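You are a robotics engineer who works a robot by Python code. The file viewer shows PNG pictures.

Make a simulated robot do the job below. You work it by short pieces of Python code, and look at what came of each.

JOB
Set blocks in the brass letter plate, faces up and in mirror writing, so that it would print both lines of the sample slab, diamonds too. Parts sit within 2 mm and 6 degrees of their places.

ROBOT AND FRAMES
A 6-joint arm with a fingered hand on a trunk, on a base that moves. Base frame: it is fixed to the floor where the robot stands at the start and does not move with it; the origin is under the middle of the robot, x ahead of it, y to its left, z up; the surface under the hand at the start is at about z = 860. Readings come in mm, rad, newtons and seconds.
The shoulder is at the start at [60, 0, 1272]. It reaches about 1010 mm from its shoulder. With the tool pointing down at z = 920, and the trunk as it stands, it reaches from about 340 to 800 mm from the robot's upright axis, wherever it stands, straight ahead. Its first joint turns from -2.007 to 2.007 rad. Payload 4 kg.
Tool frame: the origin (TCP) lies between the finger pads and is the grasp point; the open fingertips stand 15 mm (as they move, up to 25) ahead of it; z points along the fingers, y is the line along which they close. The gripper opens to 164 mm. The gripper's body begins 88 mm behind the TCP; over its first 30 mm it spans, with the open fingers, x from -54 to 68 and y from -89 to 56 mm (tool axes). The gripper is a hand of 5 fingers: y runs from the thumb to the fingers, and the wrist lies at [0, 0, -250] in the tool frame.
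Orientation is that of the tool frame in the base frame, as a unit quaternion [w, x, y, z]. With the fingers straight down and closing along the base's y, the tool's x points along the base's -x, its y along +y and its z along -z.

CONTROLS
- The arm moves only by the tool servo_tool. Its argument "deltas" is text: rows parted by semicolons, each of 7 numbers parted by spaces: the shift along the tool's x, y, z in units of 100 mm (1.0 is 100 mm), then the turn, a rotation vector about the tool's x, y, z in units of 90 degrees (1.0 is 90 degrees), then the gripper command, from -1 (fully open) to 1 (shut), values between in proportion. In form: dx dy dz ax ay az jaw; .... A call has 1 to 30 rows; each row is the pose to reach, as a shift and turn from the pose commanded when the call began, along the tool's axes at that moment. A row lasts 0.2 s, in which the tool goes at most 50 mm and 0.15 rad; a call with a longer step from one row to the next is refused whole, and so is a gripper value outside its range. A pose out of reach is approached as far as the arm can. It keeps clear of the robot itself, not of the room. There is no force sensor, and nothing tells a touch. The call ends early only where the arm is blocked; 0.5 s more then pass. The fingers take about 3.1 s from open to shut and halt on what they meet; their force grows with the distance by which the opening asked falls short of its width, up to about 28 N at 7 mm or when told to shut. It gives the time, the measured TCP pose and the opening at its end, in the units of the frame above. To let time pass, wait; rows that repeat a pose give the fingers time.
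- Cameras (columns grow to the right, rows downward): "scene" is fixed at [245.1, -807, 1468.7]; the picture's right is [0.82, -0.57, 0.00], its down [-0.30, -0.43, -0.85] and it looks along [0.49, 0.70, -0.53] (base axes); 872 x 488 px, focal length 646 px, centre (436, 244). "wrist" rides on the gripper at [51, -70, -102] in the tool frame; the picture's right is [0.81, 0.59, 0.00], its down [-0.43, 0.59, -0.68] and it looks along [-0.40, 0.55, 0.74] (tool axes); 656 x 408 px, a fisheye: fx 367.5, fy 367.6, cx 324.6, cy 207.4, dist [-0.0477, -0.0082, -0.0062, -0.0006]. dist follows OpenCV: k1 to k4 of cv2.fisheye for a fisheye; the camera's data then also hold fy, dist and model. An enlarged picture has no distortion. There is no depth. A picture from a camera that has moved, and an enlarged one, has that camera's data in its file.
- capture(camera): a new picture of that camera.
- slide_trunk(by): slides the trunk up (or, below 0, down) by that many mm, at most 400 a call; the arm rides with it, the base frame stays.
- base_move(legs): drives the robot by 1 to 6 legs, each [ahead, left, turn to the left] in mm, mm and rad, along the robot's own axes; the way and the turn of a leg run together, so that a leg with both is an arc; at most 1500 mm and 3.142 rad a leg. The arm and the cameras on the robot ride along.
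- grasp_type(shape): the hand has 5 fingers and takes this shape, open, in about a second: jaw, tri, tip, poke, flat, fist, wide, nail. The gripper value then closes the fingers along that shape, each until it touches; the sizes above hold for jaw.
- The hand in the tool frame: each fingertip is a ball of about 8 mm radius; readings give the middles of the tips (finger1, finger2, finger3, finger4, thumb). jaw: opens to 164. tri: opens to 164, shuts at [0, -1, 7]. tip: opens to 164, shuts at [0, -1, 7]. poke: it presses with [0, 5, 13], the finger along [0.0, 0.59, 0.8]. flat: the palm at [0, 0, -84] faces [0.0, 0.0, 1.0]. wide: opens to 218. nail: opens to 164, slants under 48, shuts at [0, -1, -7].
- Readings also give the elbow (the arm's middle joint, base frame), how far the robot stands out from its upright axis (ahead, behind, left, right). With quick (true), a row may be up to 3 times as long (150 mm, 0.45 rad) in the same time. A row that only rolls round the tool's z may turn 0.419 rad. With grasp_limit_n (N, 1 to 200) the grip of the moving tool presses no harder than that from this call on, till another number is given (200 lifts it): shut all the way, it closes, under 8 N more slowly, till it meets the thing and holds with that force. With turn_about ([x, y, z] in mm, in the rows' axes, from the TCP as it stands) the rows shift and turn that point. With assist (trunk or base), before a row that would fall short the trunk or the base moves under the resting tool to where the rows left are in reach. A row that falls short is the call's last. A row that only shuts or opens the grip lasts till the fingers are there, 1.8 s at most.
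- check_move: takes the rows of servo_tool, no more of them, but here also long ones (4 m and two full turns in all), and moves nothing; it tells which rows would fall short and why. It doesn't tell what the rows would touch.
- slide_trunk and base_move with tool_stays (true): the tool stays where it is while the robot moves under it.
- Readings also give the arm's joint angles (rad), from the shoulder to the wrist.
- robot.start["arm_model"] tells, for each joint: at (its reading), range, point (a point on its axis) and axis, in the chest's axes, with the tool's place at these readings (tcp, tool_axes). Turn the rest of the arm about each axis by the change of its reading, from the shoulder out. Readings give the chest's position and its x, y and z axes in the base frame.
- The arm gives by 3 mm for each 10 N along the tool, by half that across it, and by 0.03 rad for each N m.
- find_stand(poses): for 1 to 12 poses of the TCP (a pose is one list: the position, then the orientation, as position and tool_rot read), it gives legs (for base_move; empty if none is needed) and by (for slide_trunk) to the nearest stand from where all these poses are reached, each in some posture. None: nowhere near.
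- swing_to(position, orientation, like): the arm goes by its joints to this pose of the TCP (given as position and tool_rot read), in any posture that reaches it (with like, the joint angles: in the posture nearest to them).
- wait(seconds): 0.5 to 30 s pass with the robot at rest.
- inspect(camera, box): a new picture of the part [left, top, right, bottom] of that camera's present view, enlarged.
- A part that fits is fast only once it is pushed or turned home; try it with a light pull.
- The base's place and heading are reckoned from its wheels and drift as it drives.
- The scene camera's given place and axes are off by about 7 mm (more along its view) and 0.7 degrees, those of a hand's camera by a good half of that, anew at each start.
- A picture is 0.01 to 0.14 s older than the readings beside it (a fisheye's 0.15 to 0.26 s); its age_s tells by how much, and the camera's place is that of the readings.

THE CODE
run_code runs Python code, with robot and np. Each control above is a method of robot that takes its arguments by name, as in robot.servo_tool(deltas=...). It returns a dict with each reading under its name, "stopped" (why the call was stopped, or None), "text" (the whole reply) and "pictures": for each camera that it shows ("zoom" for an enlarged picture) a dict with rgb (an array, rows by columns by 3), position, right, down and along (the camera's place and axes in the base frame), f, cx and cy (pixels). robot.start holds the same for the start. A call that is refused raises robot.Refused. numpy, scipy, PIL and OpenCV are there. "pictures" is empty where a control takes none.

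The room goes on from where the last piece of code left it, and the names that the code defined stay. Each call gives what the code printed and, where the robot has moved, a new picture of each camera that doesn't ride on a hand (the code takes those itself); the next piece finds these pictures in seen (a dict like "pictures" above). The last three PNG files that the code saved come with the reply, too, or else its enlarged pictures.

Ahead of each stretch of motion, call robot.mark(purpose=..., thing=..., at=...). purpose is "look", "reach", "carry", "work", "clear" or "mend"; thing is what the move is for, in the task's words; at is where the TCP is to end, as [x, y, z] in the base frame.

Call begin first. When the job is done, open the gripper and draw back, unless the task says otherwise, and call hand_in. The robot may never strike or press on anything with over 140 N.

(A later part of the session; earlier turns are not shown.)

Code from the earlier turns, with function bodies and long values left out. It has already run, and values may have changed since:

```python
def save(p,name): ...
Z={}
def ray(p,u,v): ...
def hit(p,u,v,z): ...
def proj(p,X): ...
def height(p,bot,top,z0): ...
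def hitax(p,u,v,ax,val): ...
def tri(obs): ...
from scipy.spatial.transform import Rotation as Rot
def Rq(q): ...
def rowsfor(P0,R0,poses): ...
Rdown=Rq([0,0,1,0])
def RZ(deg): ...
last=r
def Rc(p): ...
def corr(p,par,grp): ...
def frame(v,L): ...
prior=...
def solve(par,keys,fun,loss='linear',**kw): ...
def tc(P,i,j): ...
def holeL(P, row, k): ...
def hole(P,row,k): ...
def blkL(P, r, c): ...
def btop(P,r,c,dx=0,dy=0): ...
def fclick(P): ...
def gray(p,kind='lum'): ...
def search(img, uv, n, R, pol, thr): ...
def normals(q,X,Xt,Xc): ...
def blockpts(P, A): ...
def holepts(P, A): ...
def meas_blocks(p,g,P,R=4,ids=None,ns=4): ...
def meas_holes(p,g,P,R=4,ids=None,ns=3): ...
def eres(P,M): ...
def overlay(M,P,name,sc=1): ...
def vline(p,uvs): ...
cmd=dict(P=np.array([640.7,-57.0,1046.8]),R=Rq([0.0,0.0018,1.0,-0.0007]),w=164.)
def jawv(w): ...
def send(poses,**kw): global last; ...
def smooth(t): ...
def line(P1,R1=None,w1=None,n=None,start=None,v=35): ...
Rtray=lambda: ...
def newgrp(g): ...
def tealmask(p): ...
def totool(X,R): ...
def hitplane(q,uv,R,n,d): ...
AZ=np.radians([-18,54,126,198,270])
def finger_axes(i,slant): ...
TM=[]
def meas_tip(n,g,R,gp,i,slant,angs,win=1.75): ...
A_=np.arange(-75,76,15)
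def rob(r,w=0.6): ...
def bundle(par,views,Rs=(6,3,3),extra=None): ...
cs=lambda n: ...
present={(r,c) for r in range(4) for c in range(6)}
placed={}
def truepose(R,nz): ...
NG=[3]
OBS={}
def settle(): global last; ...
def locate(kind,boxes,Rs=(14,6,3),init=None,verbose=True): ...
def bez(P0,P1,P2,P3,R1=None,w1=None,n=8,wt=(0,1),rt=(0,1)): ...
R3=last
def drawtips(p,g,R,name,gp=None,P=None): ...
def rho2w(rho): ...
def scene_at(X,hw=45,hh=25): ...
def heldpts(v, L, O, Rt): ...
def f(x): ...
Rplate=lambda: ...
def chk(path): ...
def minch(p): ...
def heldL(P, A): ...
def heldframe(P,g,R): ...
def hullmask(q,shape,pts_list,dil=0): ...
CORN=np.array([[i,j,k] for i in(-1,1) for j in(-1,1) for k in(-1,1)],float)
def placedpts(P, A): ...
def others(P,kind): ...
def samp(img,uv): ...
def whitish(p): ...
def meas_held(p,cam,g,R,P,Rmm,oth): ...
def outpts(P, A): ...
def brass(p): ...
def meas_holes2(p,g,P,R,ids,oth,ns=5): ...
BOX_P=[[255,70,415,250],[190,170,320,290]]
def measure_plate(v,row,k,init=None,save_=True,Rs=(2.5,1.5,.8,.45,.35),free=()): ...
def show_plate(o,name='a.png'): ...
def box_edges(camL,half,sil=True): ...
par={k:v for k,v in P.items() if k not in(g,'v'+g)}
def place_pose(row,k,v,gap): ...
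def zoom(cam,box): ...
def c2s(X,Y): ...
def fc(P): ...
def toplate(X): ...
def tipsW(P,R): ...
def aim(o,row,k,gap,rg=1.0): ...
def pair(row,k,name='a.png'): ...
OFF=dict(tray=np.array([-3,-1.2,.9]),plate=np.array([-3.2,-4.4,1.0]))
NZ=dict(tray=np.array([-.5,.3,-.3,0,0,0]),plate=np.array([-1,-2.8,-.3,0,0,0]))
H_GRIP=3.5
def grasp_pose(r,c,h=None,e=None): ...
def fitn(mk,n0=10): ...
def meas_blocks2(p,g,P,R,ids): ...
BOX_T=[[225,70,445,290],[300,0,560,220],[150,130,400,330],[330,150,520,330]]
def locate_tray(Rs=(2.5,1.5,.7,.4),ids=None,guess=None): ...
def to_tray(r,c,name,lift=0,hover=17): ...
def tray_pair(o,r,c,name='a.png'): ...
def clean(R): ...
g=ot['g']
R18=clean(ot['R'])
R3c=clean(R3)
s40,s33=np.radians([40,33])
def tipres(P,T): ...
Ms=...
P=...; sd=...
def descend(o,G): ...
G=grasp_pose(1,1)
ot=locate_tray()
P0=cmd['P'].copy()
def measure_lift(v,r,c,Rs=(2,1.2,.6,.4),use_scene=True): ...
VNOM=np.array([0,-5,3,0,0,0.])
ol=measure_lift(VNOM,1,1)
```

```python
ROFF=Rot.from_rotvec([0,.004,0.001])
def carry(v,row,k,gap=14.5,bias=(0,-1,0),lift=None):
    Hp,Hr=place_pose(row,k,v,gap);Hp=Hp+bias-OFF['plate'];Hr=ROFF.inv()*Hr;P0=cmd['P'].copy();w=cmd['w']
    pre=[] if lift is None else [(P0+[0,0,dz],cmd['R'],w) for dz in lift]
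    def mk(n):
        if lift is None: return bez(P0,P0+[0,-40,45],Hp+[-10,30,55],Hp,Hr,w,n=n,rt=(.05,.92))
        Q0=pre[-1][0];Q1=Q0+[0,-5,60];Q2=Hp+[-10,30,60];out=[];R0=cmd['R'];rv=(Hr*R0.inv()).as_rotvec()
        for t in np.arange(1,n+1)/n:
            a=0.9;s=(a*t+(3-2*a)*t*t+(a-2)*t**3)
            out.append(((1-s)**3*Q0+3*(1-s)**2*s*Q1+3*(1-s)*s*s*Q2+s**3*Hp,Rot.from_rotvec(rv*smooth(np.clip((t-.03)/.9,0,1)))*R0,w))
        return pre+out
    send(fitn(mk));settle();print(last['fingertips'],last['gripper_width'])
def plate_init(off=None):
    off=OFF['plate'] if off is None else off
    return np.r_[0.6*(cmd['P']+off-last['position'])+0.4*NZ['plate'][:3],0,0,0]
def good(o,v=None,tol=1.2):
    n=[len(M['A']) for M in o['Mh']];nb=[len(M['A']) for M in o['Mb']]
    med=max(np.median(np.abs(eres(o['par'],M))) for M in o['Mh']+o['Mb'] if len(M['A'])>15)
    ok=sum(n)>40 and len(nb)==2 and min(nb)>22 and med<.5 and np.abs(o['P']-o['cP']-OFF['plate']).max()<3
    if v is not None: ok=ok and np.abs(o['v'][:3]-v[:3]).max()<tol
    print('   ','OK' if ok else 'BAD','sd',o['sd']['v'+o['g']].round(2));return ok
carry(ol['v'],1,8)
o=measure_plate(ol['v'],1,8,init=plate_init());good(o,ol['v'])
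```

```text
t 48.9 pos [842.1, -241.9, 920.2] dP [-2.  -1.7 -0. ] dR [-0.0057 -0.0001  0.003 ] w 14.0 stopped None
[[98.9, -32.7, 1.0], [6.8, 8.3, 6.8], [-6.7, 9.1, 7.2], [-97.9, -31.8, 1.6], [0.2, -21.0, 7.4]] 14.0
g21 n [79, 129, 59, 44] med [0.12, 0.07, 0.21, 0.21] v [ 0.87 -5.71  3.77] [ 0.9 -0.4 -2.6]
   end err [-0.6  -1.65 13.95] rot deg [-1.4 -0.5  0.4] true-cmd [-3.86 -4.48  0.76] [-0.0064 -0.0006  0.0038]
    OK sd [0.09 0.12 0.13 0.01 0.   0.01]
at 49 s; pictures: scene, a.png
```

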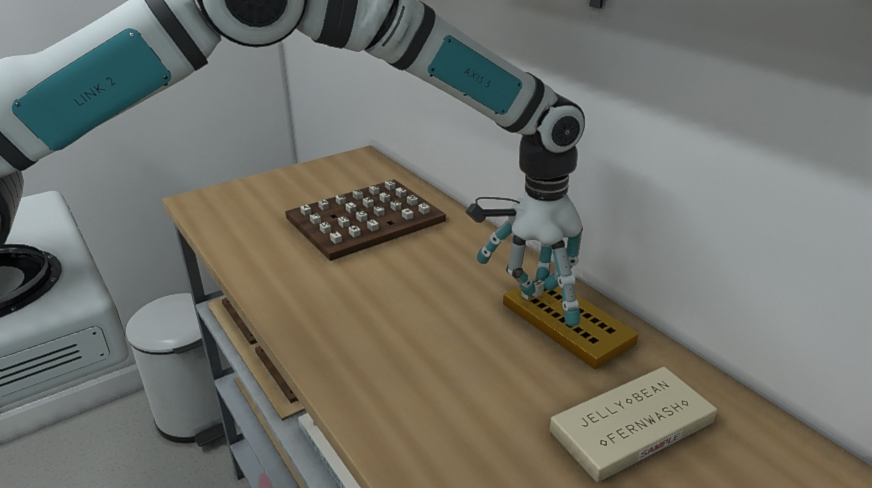

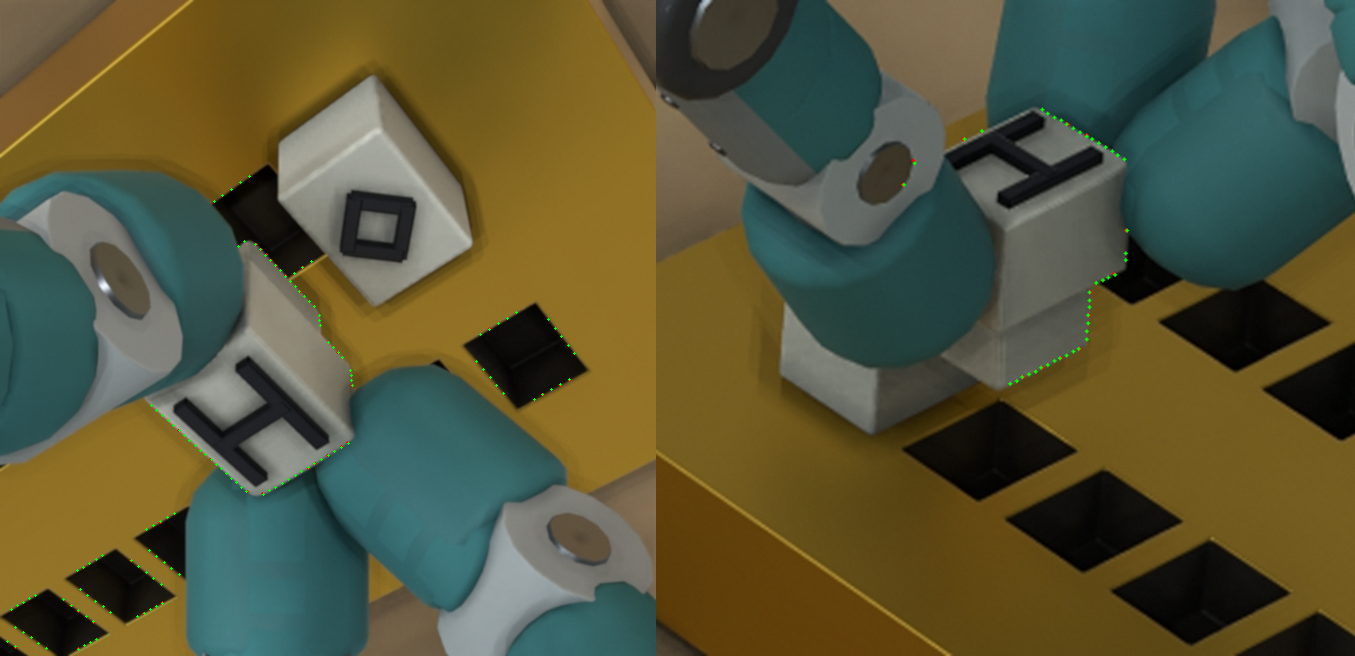

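```python
def fit_placed(row,k,vs,P,Rs=(1.2,.6,.35),init=None,oth=None,verbose=True):
    # vs: list of (picture, camera group); pose u = shift (plate axes) + rotvec of the head's centre
    P=dict(P);P['u']=np.zeros(6) if init is None else init.copy();prior['u']=(P['u'].copy(),np.array([.7,.7,1.5,.04,.04,.05]))
    half=np.array([P['blk'][1],P['blk'][0],P['blk'][2]])/2;C=holeL(P,row,k)+[0,0,half[2]]
    def f(P,A): return frame(P['plate'],C+P['u'][:3]+Rot.from_rotvec(P['u'][3:]).apply(A*half))
    oth=[placedpts(P,np.c_[np.tile(rk,(8,1)),CORN]) for rk in placed if rk!=(row,k)]+(oth or [])
    for Rm in Rs:
        Ms=[]
        for p,g in vs:
            q=corr(p,P,g);camL=toplate(q['position'])-C;ppm=q['f']/((frame(P['plate'],C)[0]-q['position'])@q['along']);A=[];At=[]
            for a,b in box_edges(camL,half):
                for t in np.linspace(.1,.9,8): A.append(a+(b-a)*t);At.append(a+(b-a)*(t+.01))
            A,At=np.array(A),np.array(At);uv,n=normals(q,f(P,A),f(P,At),f(P,0*A));Rp=max(3,int(Rm*ppm))
            m,ok=search(minch(p),uv,n,Rp,1,5);mo=hullmask(q,p['rgb'].shape[:2],oth,int(.7*ppm)+2).astype(float)
            ok&=(samp(mo,m)<.5)&(samp(whitish(p),m-3.5*n)>.5)&(samp(tealmask(p),m+4*n)<.15)
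            if ok.any(): Ms.append(dict(p=p,g=g,f=f,A=A[ok],m=m[ok],n=n[ok],Rp=Rp))
        if not Ms: return None
        P,sd,s=solve(P,['u'],lambda P:np.concatenate([rob(eres(P,M)/max(.8,.25*M['Rp'])) for M in Ms]))
    if verbose: print('placed',(row,k),'n',[len(M['A']) for M in Ms],'shift',P['u'][:3].round(2),'deg',np.degrees(P['u'][3:]).round(1),'sd',sd['u'][:3].round(2))
    return P['u']
def heldhulls(o):
    O,Rb=heldframe(o['par'],o['g'],o['R']);return [O+Rb.apply(heldL(par,np.c_[np.full(8,i),CORN])) for i in(0,1)]
fit_placed(1,9,[(o['pw'][0],o['g']),(o['ps'],'s')],o['par'],oth=heldhulls(o))
def aim(o,row,k,gap,rg=1.0,bias=(0,0,0)):
    dR=Rot.from_rotvec(-o['rerr']*rg)
    Pd=hole(par,row,k)+[0,0,gap]+bias-dR.apply(o['end']-o['P'])
    return cmd['P']+(Pd-o['P']),dR*cmd['R']
def lower(o,row,k,gap=1.8,bias=(0,-.3,0),rg=np.array([.6,.6,1])):
    Pn,Rn=aim(o,row,k,gap,rg,bias);P0=cmd['P'].copy();d=Pn-P0;rv=(Rn*cmd['R'].inv()).as_rotvec();R0=cmd['R']
    send([(P0+d*f,Rot.from_rotvec(rv*f[0])*R0,cmd['w']) for f in([.7,.7,.15],[1,1,.5],[1,1,.85],[1,1,1])]);settle()
    return measure_plate(o['v'],row,k,init=plate_init(o['P']-o['cP']),Rs=(1.8,1,.5,.35))
o1=o;o=lower(o1,1,8);good(o,o1['v'])
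```

```text
placed (1, 9) n [48, 14] shift [0.44 0.27 0.52] deg [0.2 0.7 0.1] sd [0.08 0.05 0.14]
t 50.4 pos [842.2, -242.5, 909.2] dP [-2.6 -3.3  1.2] dR [-0.0036  0.0054  0.0016] w 14.0 stopped None
g22 n [45, 151, 45, 49] med [0.13, 0.13, 0.2, 0.16] v [ 0.9  -5.69  3.77] [ 1.  -0.8 -2.7]
   end err [ 0.26 -0.88  1.97] rot deg [-0.8  0.1  0. ] true-cmd [-3.47 -5.02  0.91] [-0.0042  0.0037  0.0023]
    OK sd [0.11 0.13 0.15 0.01 0.01 0.01]
at 51 s; pictures: scene, a.png
```

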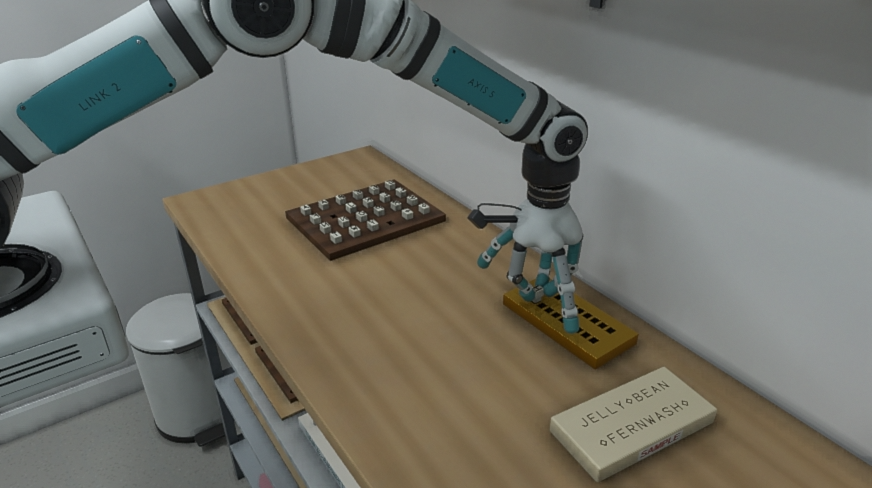

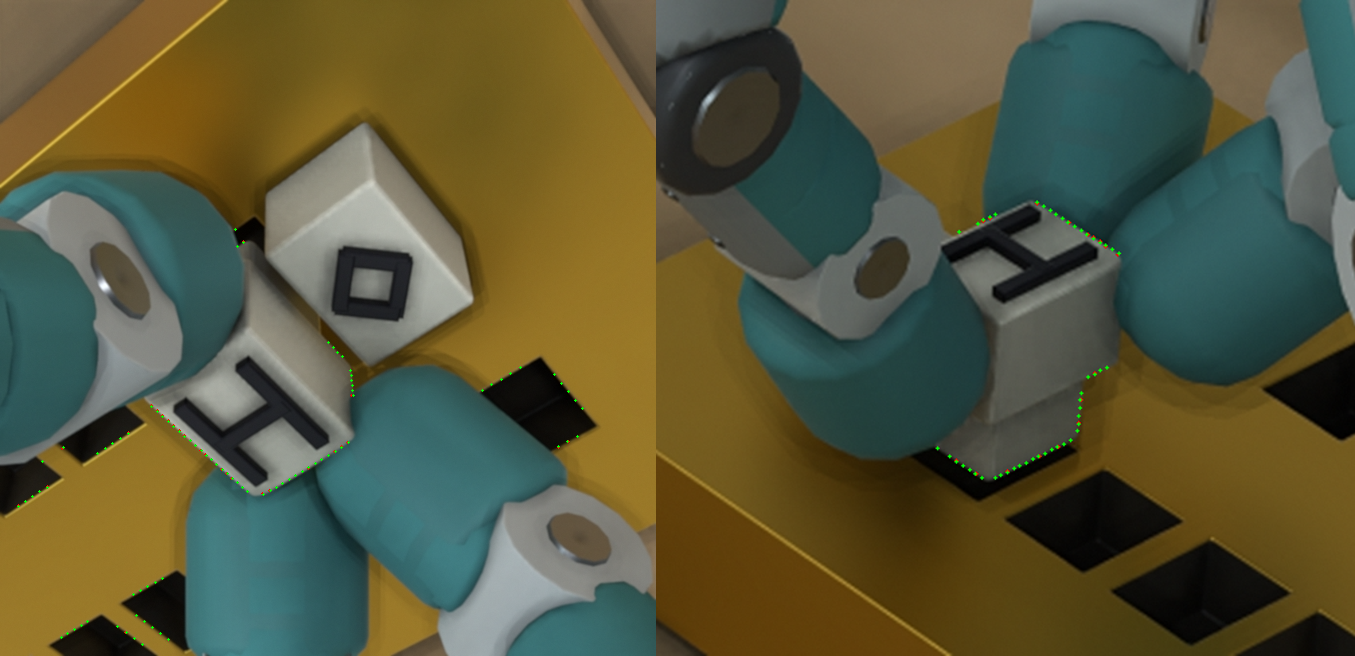

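```python
def insert(o,row,k,depth=5.5,rg=0,bias=(0,0,0)):
    Pn,Rn=aim(o,row,k,-depth,rg,bias);P0=cmd['P'].copy();d=Pn-P0
    fs=([1,1,.05],[1,1,.25],[1,1,.55],[1,1,.85],[1,1,1]) if np.abs(d[:2]).max()>.35 else ([1,1,.2],[1,1,.55],[1,1,.85],[1,1,1])
    send([(P0+d*f,Rn,cmd['w']) for f in fs]);settle();print(last['fingertips'])
    return measure_plate(o['v'],row,k,init=plate_init(o['P']-o['cP']),Rs=(1.8,1,.5,.35))
o2=o;o=insert(o2,1,8);good(o,o2['v'])
```

```text
t 52.2 pos [841.9, -240.1, 901.5] dP [-2.7 -1.7  0.9] dR [-0.0036  0.0054  0.0016] w 14.0 stopped None
[[98.9, -32.7, 1.0], [6.8, 8.3, 6.8], [-6.7, 9.1, 7.2], [-97.9, -31.8, 1.6], [0.2, -21.0, 7.4]]
g23 n [41, 151, 33, 16] med [0.13, 0.17, 0.11, 0.13] v [ 0.88 -5.73  3.8 ] [ 0.6 -1.2 -3. ]
   end err [ 0.    0.25 -6.47] rot deg [-1.2 -0.3  0.3] true-cmd [-3.59 -4.58 -0.04] [-0.0043  0.0035  0.0023]
    BAD sd [0.32 0.17 0.36 0.05 0.03 0.03]
at 53 s; pictures: scene, a.png
```

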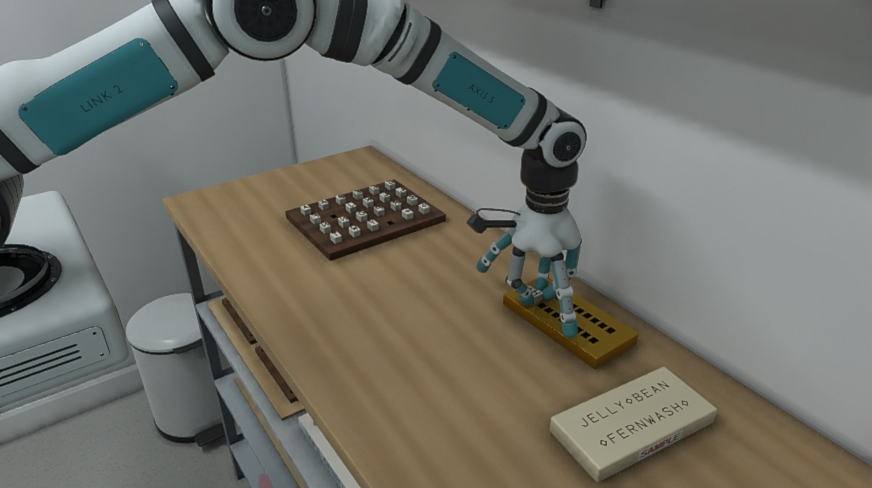

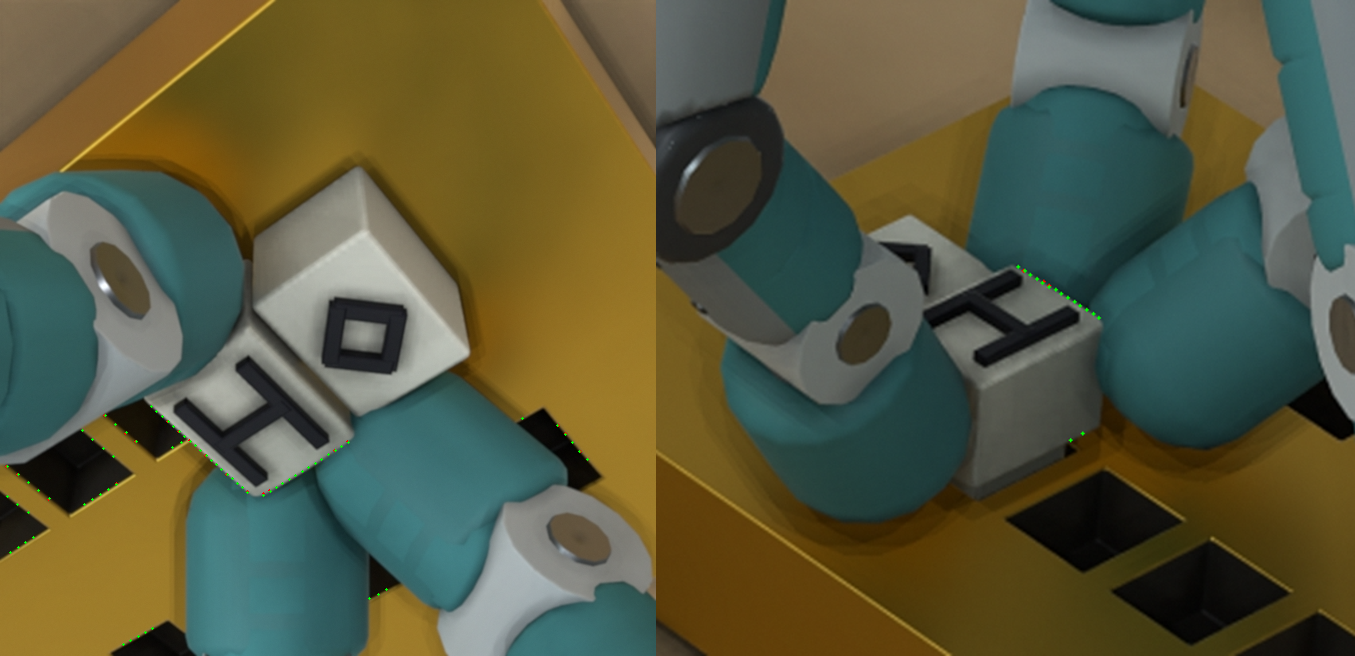

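```python
robot.mark(purpose='clear',thing='block H',at=(cmd['P']+[0,0,30]).tolist())
send([(cmd['P'],cmd['R'],32)]);print(last['fingertips'])
settle();print(last['fingertips'],last['gripper_width'])
placed[(1,8)]='H'
pair(1,8)
u=fit_placed(1,8,[(scene_at(hole(par,1,8)+[0,0,15],38,21),'s')],par)
```

```text
t 54.4 pos [842.0, -240.0, 901.6] dP [-2.6 -1.6  1. ] dR [-0.0036  0.0054  0.0016] w 33.4 stopped None
[[113.1, -37.5, -11.3], [13.4, 19.0, 5.5], [-15.6, 19.7, 5.7], [-113.2, -37.3, -11.2], [-0.5, -24.1, 5.9]]
[[113.1, -37.5, -11.3], [13.4, 19.0, 5.5], [-15.6, 19.7, 5.7], [-113.2, -37.3, -11.2], [0.6, -23.7, 6.7]] 32.4
placed (1, 8) n [19] shift [0.   0.15 0.61] deg [-0.   0.4 -0.3] sd [0.5  0.44 0.48]
at 55 s; pictures: scene, a.png
```

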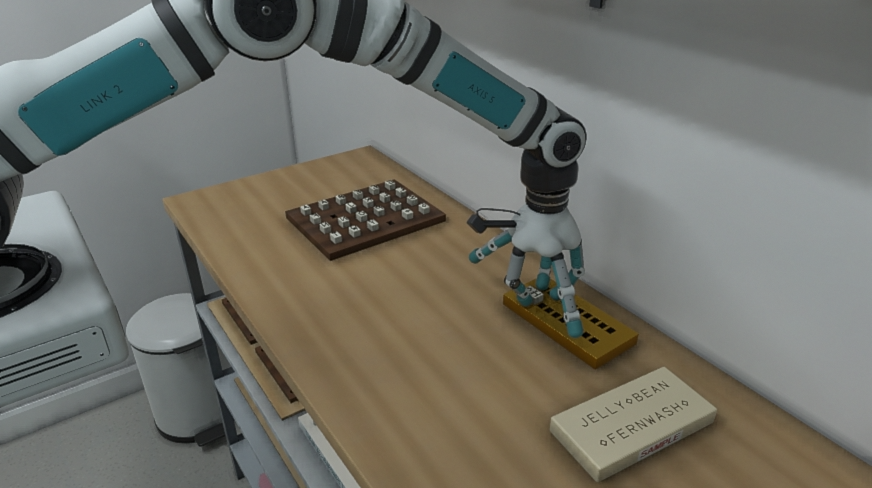

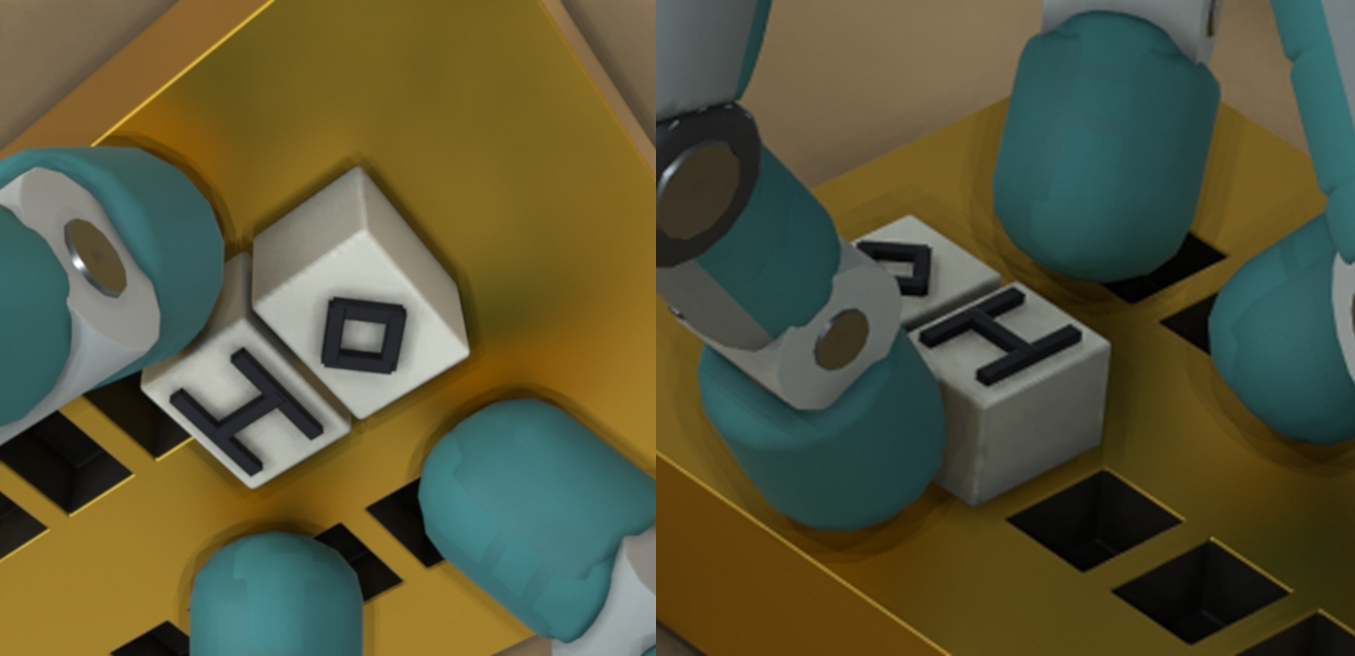

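```python
OFF['plate']=np.array([-3.6,-4.7,.8]);OFF['cross']=np.array([-3.4,-2.5,1.]);NZ['cross']=np.array([-.8,-1.2,0,0,0,0]);ROFF=Rot.from_rotvec([-.003,.003,0.002])
Rcross=lambda: Rot.from_euler('z',par['tray'][3]-np.pi/2)*Rdown
E_X=3.5;W_X=25.
def cross_pose(r,c): return frame(par['tray'],blkL(par,r,c)+[E_X,0,par['blk'][2]-H_GRIP+6.5])[0]
def arc(lift,H,Hr,w1=None,up=55,down=55,side=(0,0,0)):
    P0=cmd['P'].copy();R0=cmd['R'];w0=cmd['w'];w1=w0 if w1 is None else w1
    pre=[(P0+[0,0,dz],R0,w0) for dz in lift];Q0=pre[-1][0];rv=(Hr*R0.inv()).as_rotvec();D=H-Q0
    Q1=Q0+D*[.03,.03,0]+[0,0,up]+side;Q2=H-D*[.07,.07,0]+[0,0,down]+side;v0=lift[-1]-lift[-2]
    def mk(n):
        a=min(1.2,1.25*v0*n/(3*np.linalg.norm(Q1-Q0)));out=[]
        for i,t in enumerate(np.arange(1,n+1)/n):
            s=a*t+(3-2*a)*t*t+(a-2)*t**3
            out.append(((1-s)**3*Q0+3*(1-s)**2*s*Q1+3*(1-s)*s*s*Q2+s**3*H,Rot.from_rotvec(rv*smooth(np.clip((t-.03)/.9,0,1)))*R0,w1 if i>=1 else w0))
        return pre+out
    return fitn(mk,5)
def locate_tray(key='tray',Rs=(3.5,2.2,1.2,.7,.4),off=None):
    g='g%d'%NG[0];NG[0]+=1;ps=[zoom('wrist',b) for b in BOX_T];ids=set(present)
    Pg=cmd['P']+(OFF[key] if off is None else off)
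    init=np.r_[0.6*(Pg-last['position'])+0.4*NZ[key][:3],0,0,0]
    P=dict(par);P[g]=init;prior[g]=(init.copy(),np.array([2,2,2,.002,.002,.002]))
    for Rm in Rs:
        Ms=[meas_blocks2(p,g,P,max(3,int(Rm*p['f']/165)),ids) for p in ps];Ms=[M for M in Ms if len(M['A'])]
        P,sd,s=solve(P,[g],lambda P:np.concatenate([rob(eres(P,M)/max(.8,.25*Rm*M['p']['f']/165)) for M in Ms]))
    e=np.concatenate([eres(P,M) for M in Ms]);Pt,Rt=truepose(last,P[g])
    o=dict(g=g,ps=ps,Ms=Ms,nz=P[g],R=last,P=Pt,Rot=Rt,cP=cmd['P'].copy(),cR=cmd['R'],par=P,sd=sd[g],n=len(e));OBS[g]=o
    o['ok']=len(e)>50 and np.median(np.abs(e))<.6 and np.abs(Pt-Pg).max()<3.5 and sd[g][:3].max()<.5
    print(g,'n',len(e),'med',np.median(np.abs(e)).round(2),'sd',sd[g][:3].round(2),'nz',P[g][:3].round(1),'true-cmd',(Pt-cmd['P']).round(2),(Rt*cmd['R'].inv()).as_rotvec().round(4),'OK' if o['ok'] else 'BAD')
    return o
G=cross_pose(2,5);H=G+[0,0,17]-OFF['cross']
path=arc((2,8,18),H,Rcross(),W_X,side=(-25,0,0));print(len(path),chk(path))
print(robot.check_move(deltas=rowsfor(cmd['P'],cmd['R'],[(P,R,0) for P,R,w in path]))['text'])
robot.mark(purpose='reach',thing='block S',at=G.tolist())
send(path);settle();print(last['fingertips'],last['gripper_width'])
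ot=locate_tray('cross');print('  err',(ot['P']-G).round(2));tray_pair(ot,2,5)
pl=scene_at(hole(par,1,8)+[0,0,10],38,21);fit_placed(1,8,[(pl,'s')],par);fit_placed(1,9,[(pl,'s')],par);save(pl,'b.png')
```

```text
19 (np.float64(45.19251156114689), 0.002408400839784904)
every row is in reach
fingertips at the last pose, as now bent (base frame): [[835.0, 262.0, 919.0], [890.0, 162.0, 902.0], [890.0, 133.0, 902.0], [833.0, 36.0, 919.0], [847.0, 149.0, 901.0]]
t 59.0 pos [870.6, 149.1, 906.5] dP [-2.8 -0.5 -1.3] dR [-0.0014  0.0014 -0.0019] w 25.0 stopped None
[[113.1, -37.5, -11.3], [11.7, 17.0, 6.8], [-12.3, 16.8, 6.2], [-113.2, -37.3, -11.2], [-0.4, -21.7, 7.0]] 25.0
g24 n 259 med 0.19 sd [0.19 0.16 0.12] nz [-0.2 -0.4  1.3] true-cmd [-3.12 -1.02 -0.22] [-0.0008  0.0009 -0.0023] OK
  err [ 0.28  1.48 15.78]
placed (1, 8) n [32] shift [0.09 0.2  0.61] deg [-0.   1.   0.3] sd [0.49 0.44 0.48]
placed (1, 9) n [32] shift [-0.15  0.41  0.44] deg [-0.1  0.8 -0. ] sd [0.48 0.46 0.47]
at 59 s; pictures: scene, a.png, b.png
```

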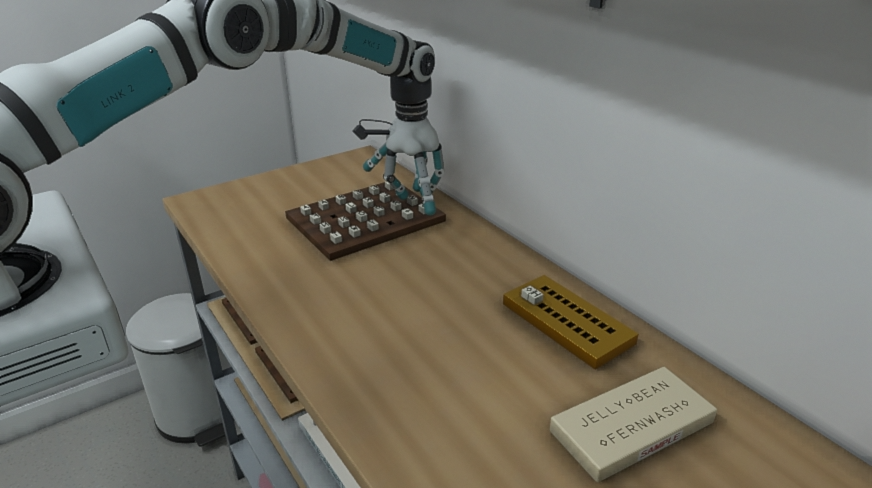

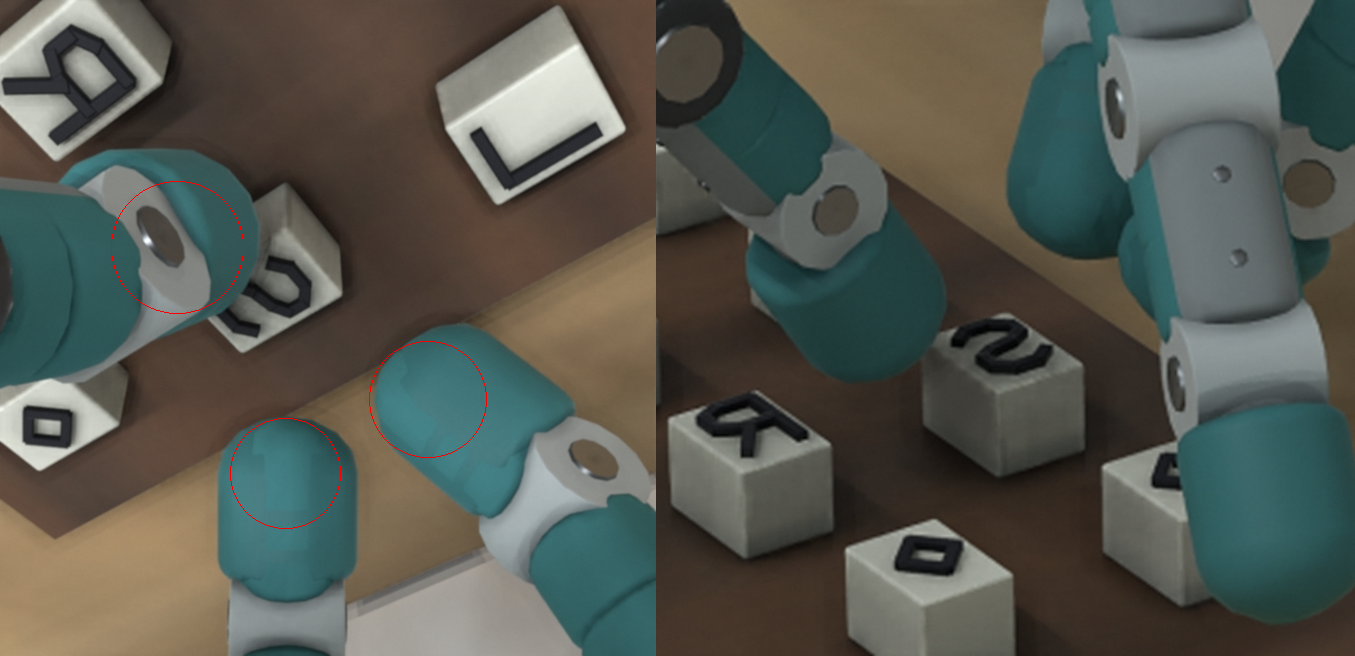

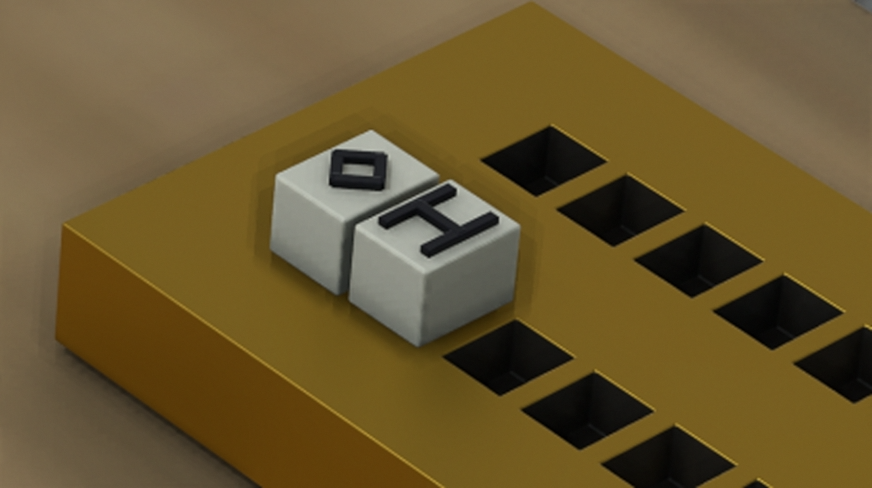

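```python
OFF['cross']=ot['P']-ot['cP'];NZ['cross']=ot['nz'].copy()
send(descend(ot,G)+[(cmd['P']+(G-ot['P']),cmd['R'],10)]);print(last['fingertips'])
settle();print(last['fingertips'],last['gripper_width'])
ot=locate_tray('cross');print('  err',(ot['P']-G).round(2));tray_pair(ot,2,5)
```

```text
t 61.4 pos [869.9, 146.7, 892.9] dP [-3.2 -1.5  0.9] dR [-0.0014  0.0014 -0.0019] w 17.3 stopped None
[[105.4, -33.6, -5.1], [8.7, 10.8, 5.1], [-9.1, 12.0, 5.8], [-106.4, -33.8, -4.8], [-0.7, -14.9, 5.3]]
[[101.3, -32.5, -0.5], [8.1, 12.0, 5.7], [-9.1, 12.0, 5.8], [-100.5, -32.8, -1.5], [-0.7, -14.9, 5.3]] 16.3
g25 n 205 med 0.25 sd [0.16 0.14 0.11] nz [-0.4  0.2  0. ] true-cmd [-3.59 -1.17  0.82] [-0.0005  0.0014 -0.0022] OK
  err [-0.47 -0.15  1.04]
at 62 s; pictures: scene, a.png
```

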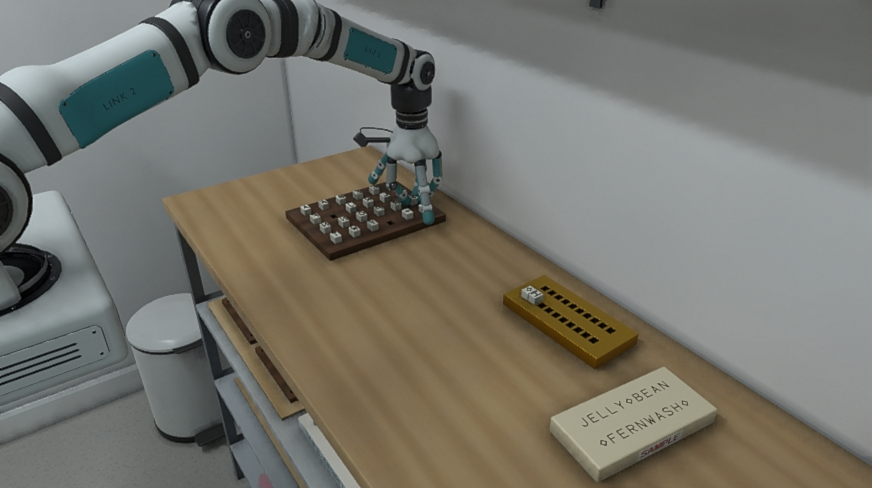

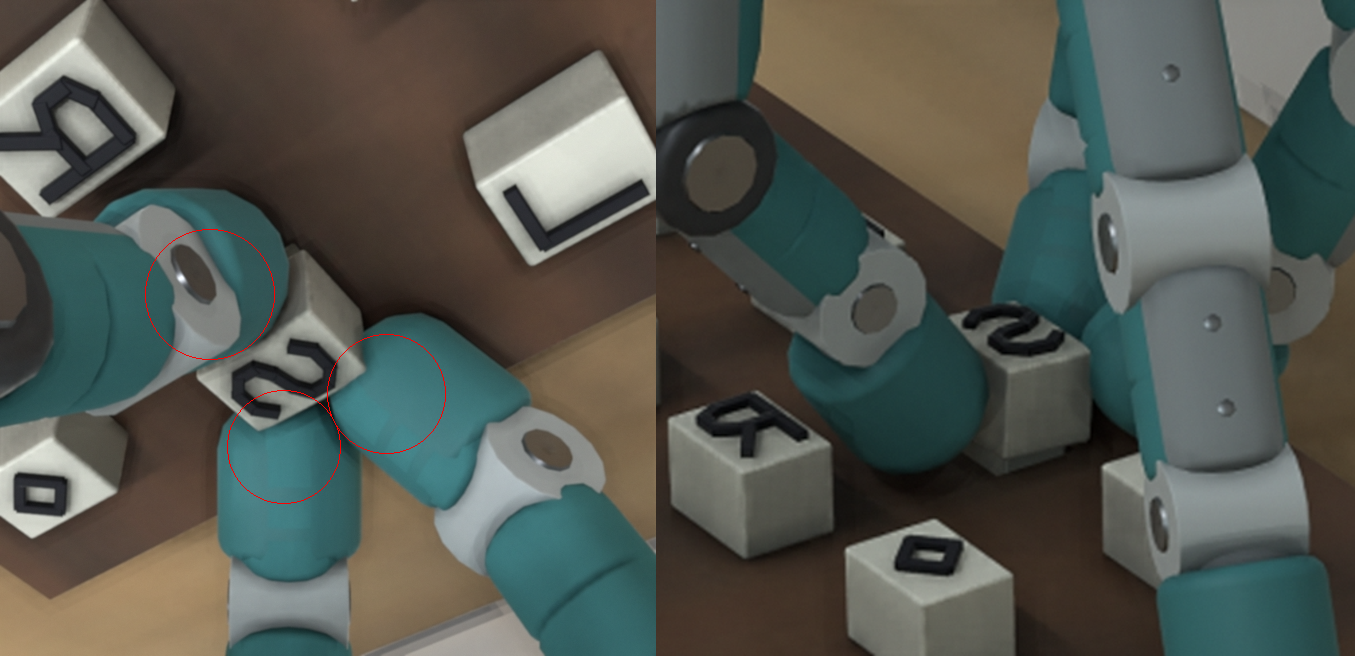

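```python
VX=np.array([0,-2.5,1.8,0,0,-np.pi/2])
def thole(r,c): return frame(par['tray'],blkL(par,r,c))[0]
def tray_place_pose(r,c,v,gap):
    Rt=Rtray()*Rot.from_rotvec(v[3:6]).inv()
    return thole(r,c)+[0,0,gap+par['blk'][2]+par['sh'][2]]-Rt.apply(v[:3]),Rt
def measure_tray_held(v,r,c,key='cross',Rs=(2.2,1.3,.6,.4),off=None):
    o=locate_tray(key,off=off);g=o['g'];P=o['par'];R=last
    pw=zoom('wrist',BOX_P[0]);ps=scene_at(thole(r,c)+[0,0,15],38,21)
    P['v'+g]=v.copy();prior['v'+g]=(v.copy(),np.array([2,2,2,.08,.08,.08]));oth=others(P,'b')
    for Rm in Rs:
        Mb=[meas_held(pw,g,g,R,P,Rm,[]),meas_held(ps,'s',g,R,P,Rm,oth)];Mb=[M for M in Mb if len(M['A'])]
        P,sd,s=solve(P,['v'+g],lambda P:np.concatenate([rob(eres(P,M)/max(.8,.25*M['Rp'])) for M in Mb]))
    O,Rb=heldframe(P,g,R);end=O+Rb.apply([0,0,P['blk'][2]+P['sh'][2]])
    o.update(par=P,Mb=Mb,Mh=[],pw=[pw],ps_t=o['ps'],ps=ps,v=P['v'+g],end=end,err=end-thole(r,c),rerr=(Rb*Rtray().inv()).as_rotvec())
    print('   n',[len(M['A']) for M in Mb],'med',[float(np.median(np.abs(eres(P,M))).round(2)) for M in Mb],'v',o['v'][:3].round(2),np.degrees(o['v'][3:]).round(1),'sd',sd['v'+g].round(2))
    print('   end err',o['err'].round(2),'rot deg',np.degrees(o['rerr']).round(1));show_plate(o);return o
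Hp,Hr=tray_place_pose(3,3,VX,14)
robot.mark(purpose='carry',thing='block S, to a tray hole clear of the wall',at=(Hp-[0,0,18]).tolist())
send(arc((2,7,15,24),Hp-OFF['cross'],Hr,up=18,down=14));present.discard((2,5));settle();print(last['fingertips'],last['gripper_width'])
o=measure_tray_held(VX,3,3)
```

```text
t 64.1 pos [791.6, 106.2, 914.7] dP [-3.6 -0.7  0.9] dR [-0.0014  0.0014 -0.0019] w 14.9 stopped None
[[96.7, -30.7, 1.0], [8.0, 11.7, 6.2], [-8.6, 10.8, 4.9], [-96.2, -30.4, 1.5], [-0.7, -14.9, 5.3]] 15.0
g26 n 253 med 0.33 sd [0.16 0.21 0.12] nz [-0.1 -0.6 -0. ] true-cmd [-3.32 -1.09  0.52] [-0.0005  0.0014 -0.0024] OK
   n [61, 43] med [0.3, 0.41] v [ 0.25 -1.95  2.8 ] [ -0.1   1.1 -90.7] sd [0.08 0.1  0.06 0.01 0.01 0.01]
   end err [ 0.08  0.47 13.75] rot deg [0.8 0.7 0.5]
at 65 s; pictures: scene, a.png
```

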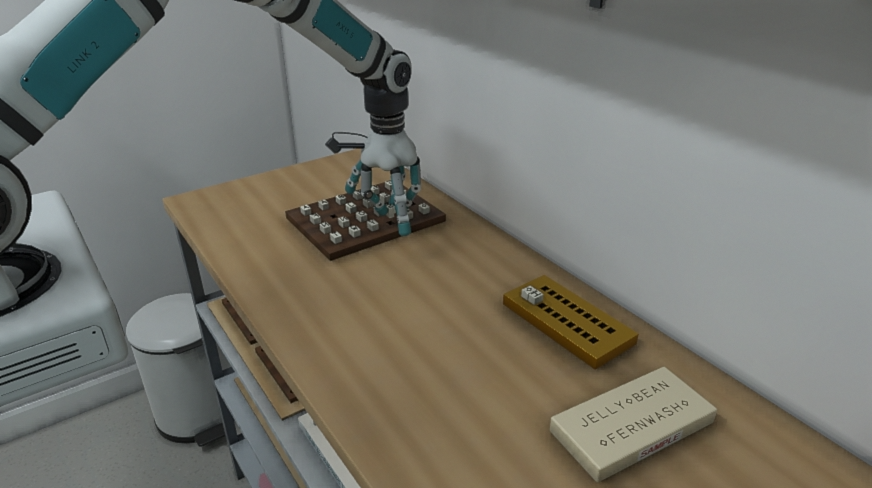

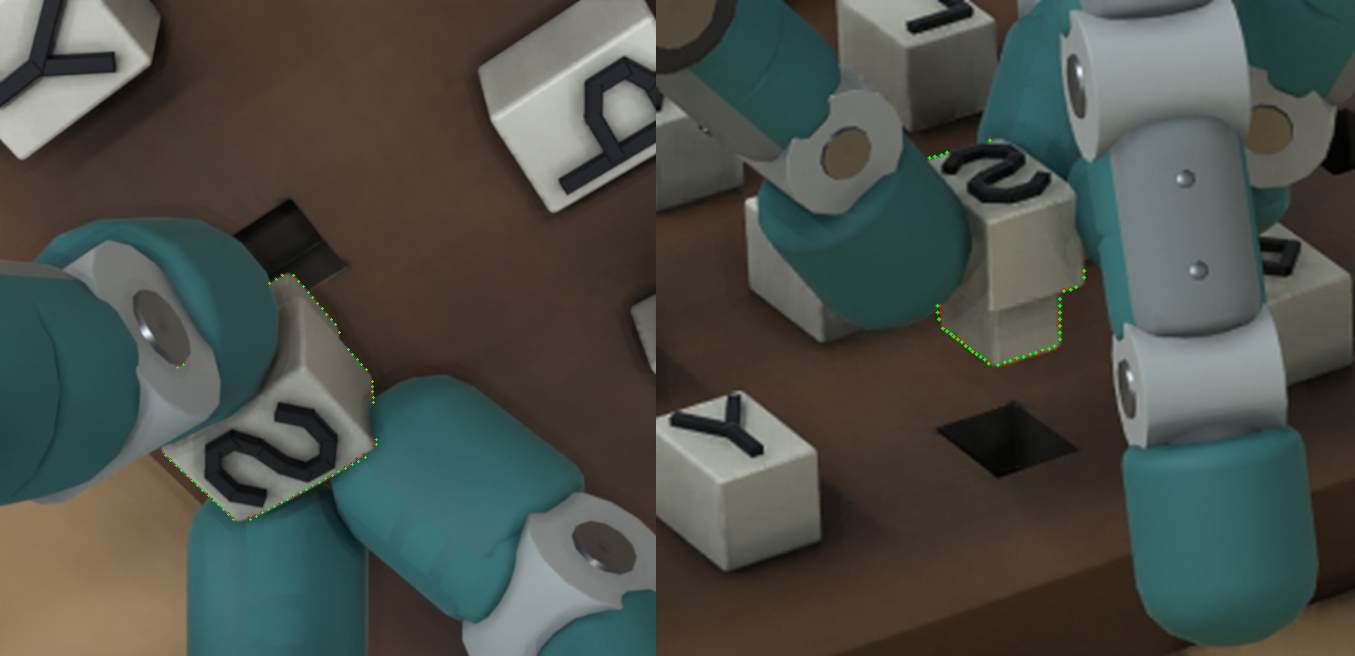

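```python
q=corr(o['ps'],par,'s');hc=np.array([hit(q,*c2s(*uv),par['tray'][2]) for uv in [(936,432),(1012,402),(1078,448),(1002,478)]])-thole(3,3);print(hc.round(1),hc.mean(0))
def aim2(o,gap,rg=1.0,bias=(0,0,0)):
    dR=Rot.from_rotvec(-o['rerr']*rg)
    Pd=o['end']-o['err']+[0,0,gap]+bias-dR.apply(o['end']-o['P'])
    return cmd['P']+(Pd-o['P']),dR*cmd['R']
def tray_insert(o,r,c,depth=4):
    Pn,Rn=aim2(o,-depth,np.array([0,0,1.]));P0=cmd['P'].copy();d=Pn-P0
    send([(P0+d*f,Rn,cmd['w']) for f in([.8,.8,.15],[1,1,.42],[1,1,.66],[1,1,.82],[1,1,.94],[1,1,1])]);settle();print(last['fingertips'])
    return measure_tray_held(o['v'],r,c,off=o['P']-o['cP'],Rs=(1.5,.8,.4))
assert np.abs(hc.mean(0)).max()<.5
o1=o;o=tray_insert(o1,3,3)
```

```text
[[-6.5  5.5  0. ]
 [ 5.   6.5  0. ]
 [ 5.5 -8.   0. ]
 [-6.  -8.9  0. ]] [-0.5182 -1.2079  0.    ]
Traceback (most recent call last):
  File "code53", line 11, in <module>
    assert np.abs(hc.mean(0)).max()<.5
           ^^^^^^^^^^^^^^^^^^^^^^^^^^^
AssertionError
at 65 s; pictures: none, as the robot has not moved
```

```python
qw=corr(o['pw'][0],o['par'],o['g'])
for a,b in [((936,432),(290,199)),((1012,402),(349,264))]:
    X,e=tri([(q,*c2s(*a)),(qw,*b)]);print((X-thole(3,3)).round(2),e.round(2))
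for dz in (0,-.5,-.8):
    hc=np.array([hit(q,*c2s(*uv),par['tray'][2]+dz) for uv in [(936,432),(1012,402),(1078,448),(1002,478)]])-thole(3,3);print(dz,hc.mean(0).round(2),[(hit(qw,*uv,par['tray'][2]+dz)-thole(3,3)).round(1) for uv in[(290,199),(349,264)]])
```

```text
[-5.44  7.2  -1.04] [0.13 0.13]
[ 5.96  7.83 -0.82] [0.13 0.13]
0 [-0.52 -1.21  0.  ] [array([-5.8,  7.5,  0. ]), array([5.7, 8. , 0. ])]
-0.5 [-0.06 -0.45 -0.5 ] [array([-5.5,  7.3, -0.5]), array([ 5.9,  7.9, -0.5])]
-0.8 [ 0.21  0.01 -0.8 ] [array([-5.4,  7.2, -0.8]), array([ 6.1,  7.8, -0.8])]
at 65 s; pictures: none, as the robot has not moved
```

```python
o1=o;o=tray_insert(o1,3,3,depth=4.3)
```

```text
t 66.0 pos [793.4, 105.5, 895.1] dP [-1.8 -0.9 -0.7] dR [-0.0014  0.0014 -0.0011] w 15.5 stopped None
[[97.1, -32.0, 1.1], [8.0, 11.7, 6.2], [-8.6, 10.8, 4.9], [-96.2, -30.4, 1.5], [-0.7, -14.9, 5.3]]
g27 n 305 med 0.24 sd [0.11 0.14 0.1 ] nz [-1.5 -0.   1.1] true-cmd [-3.25 -1.01  0.58] [-0.001   0.0025 -0.0015] OK
   n [54, 30] med [0.24, 0.14] v [ 0.33 -2.01  2.74] [  0.4   0.7 -90.3] sd [0.07 0.11 0.06 0.01 0.01 0.01]
   end err [-0.04 -0.1  -4.18] rot deg [ 0.1  0.8 -0.4]
at 67 s; pictures: scene, a.png
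```

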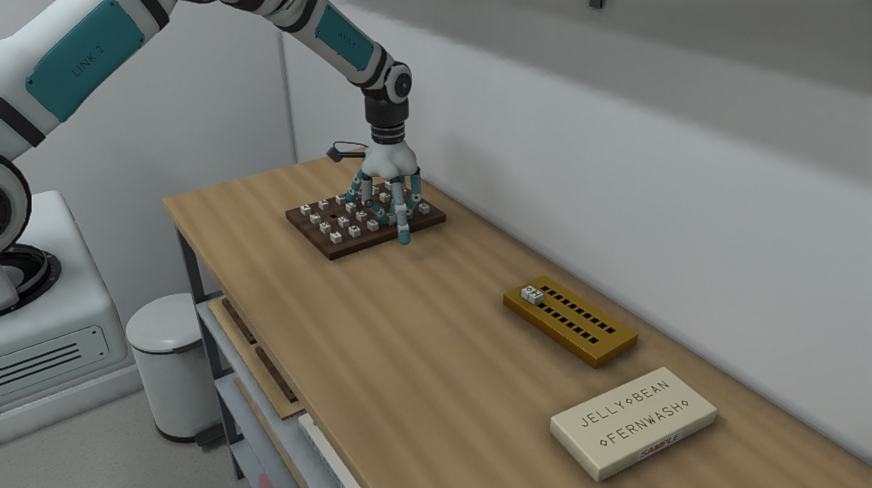

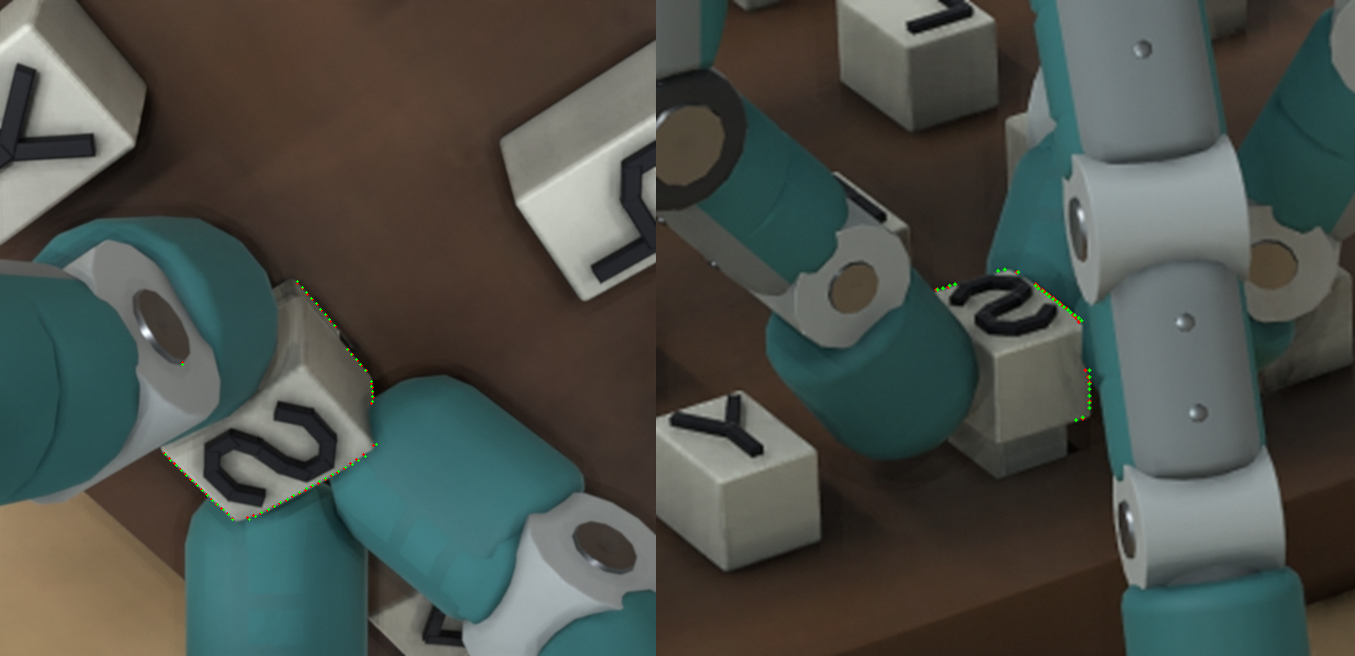

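```python
OFF['cross']=np.array([-3.3,-1.05,.55])
moved={}
def others(P,kind):
    if kind=='b': return [blockpts(P,np.c_[np.tile([r,c],(8,1)),CORN]) for r,c in list(present)+list(moved)]
    return [placedpts(P,np.c_[np.tile([r,k],(8,1)),CORN]) for r,k in placed]
robot.mark(purpose='clear',thing='block S',at=(cmd['P']+[0,0,18]).tolist())
send([(cmd['P'],cmd['R'],W_X)]);print(last['fingertips']);moved[(3,3)]='S'
G=cross_pose(3,5);H=G+[0,0,17]-OFF['cross']
robot.mark(purpose='reach',thing='diamond block by the wall',at=G.tolist())
send(arc((2,8,16),H,Rcross(),W_X,up=14,down=16));settle();print(last['fingertips'],last['gripper_width'])
ot=locate_tray('cross');print('  err',(ot['P']-G).round(2));tray_pair(ot,3,5)
save(scene_at(btop(par,3,3),38,21),'b.png')
```

```text
t 68.0 pos [793.5, 105.4, 895.4] dP [-1.7 -1.  -0.4] dR [-0.0014  0.0014 -0.0011] w 24.6 stopped None
[[111.2, -35.8, -9.4], [12.6, 15.3, 5.2], [-10.7, 16.4, 6.1], [-106.4, -33.8, -5.0], [-0.2, -19.5, 6.9]]
t 70.1 pos [870.5, 104.5, 908.4] dP [-2.3 -1.5  0.1] dR [-0.0014  0.0043 -0.0019] w 24.6 stopped None
[[110.9, -35.9, -9.2], [12.6, 15.3, 5.2], [-10.7, 16.4, 6.1], [-111.9, -35.4, -10.2], [-0.2, -19.5, 6.9]] 24.6
g28 n 163 med 0.2 sd [0.2  0.2  0.12] nz [-0.8 -0.2  0.8] true-cmd [-2.99 -1.34  0.93] [-0.0014  0.0034 -0.0013] OK
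  err [ 0.31 -0.29 17.38]
at 71 s; pictures: scene, a.png, b.png
```

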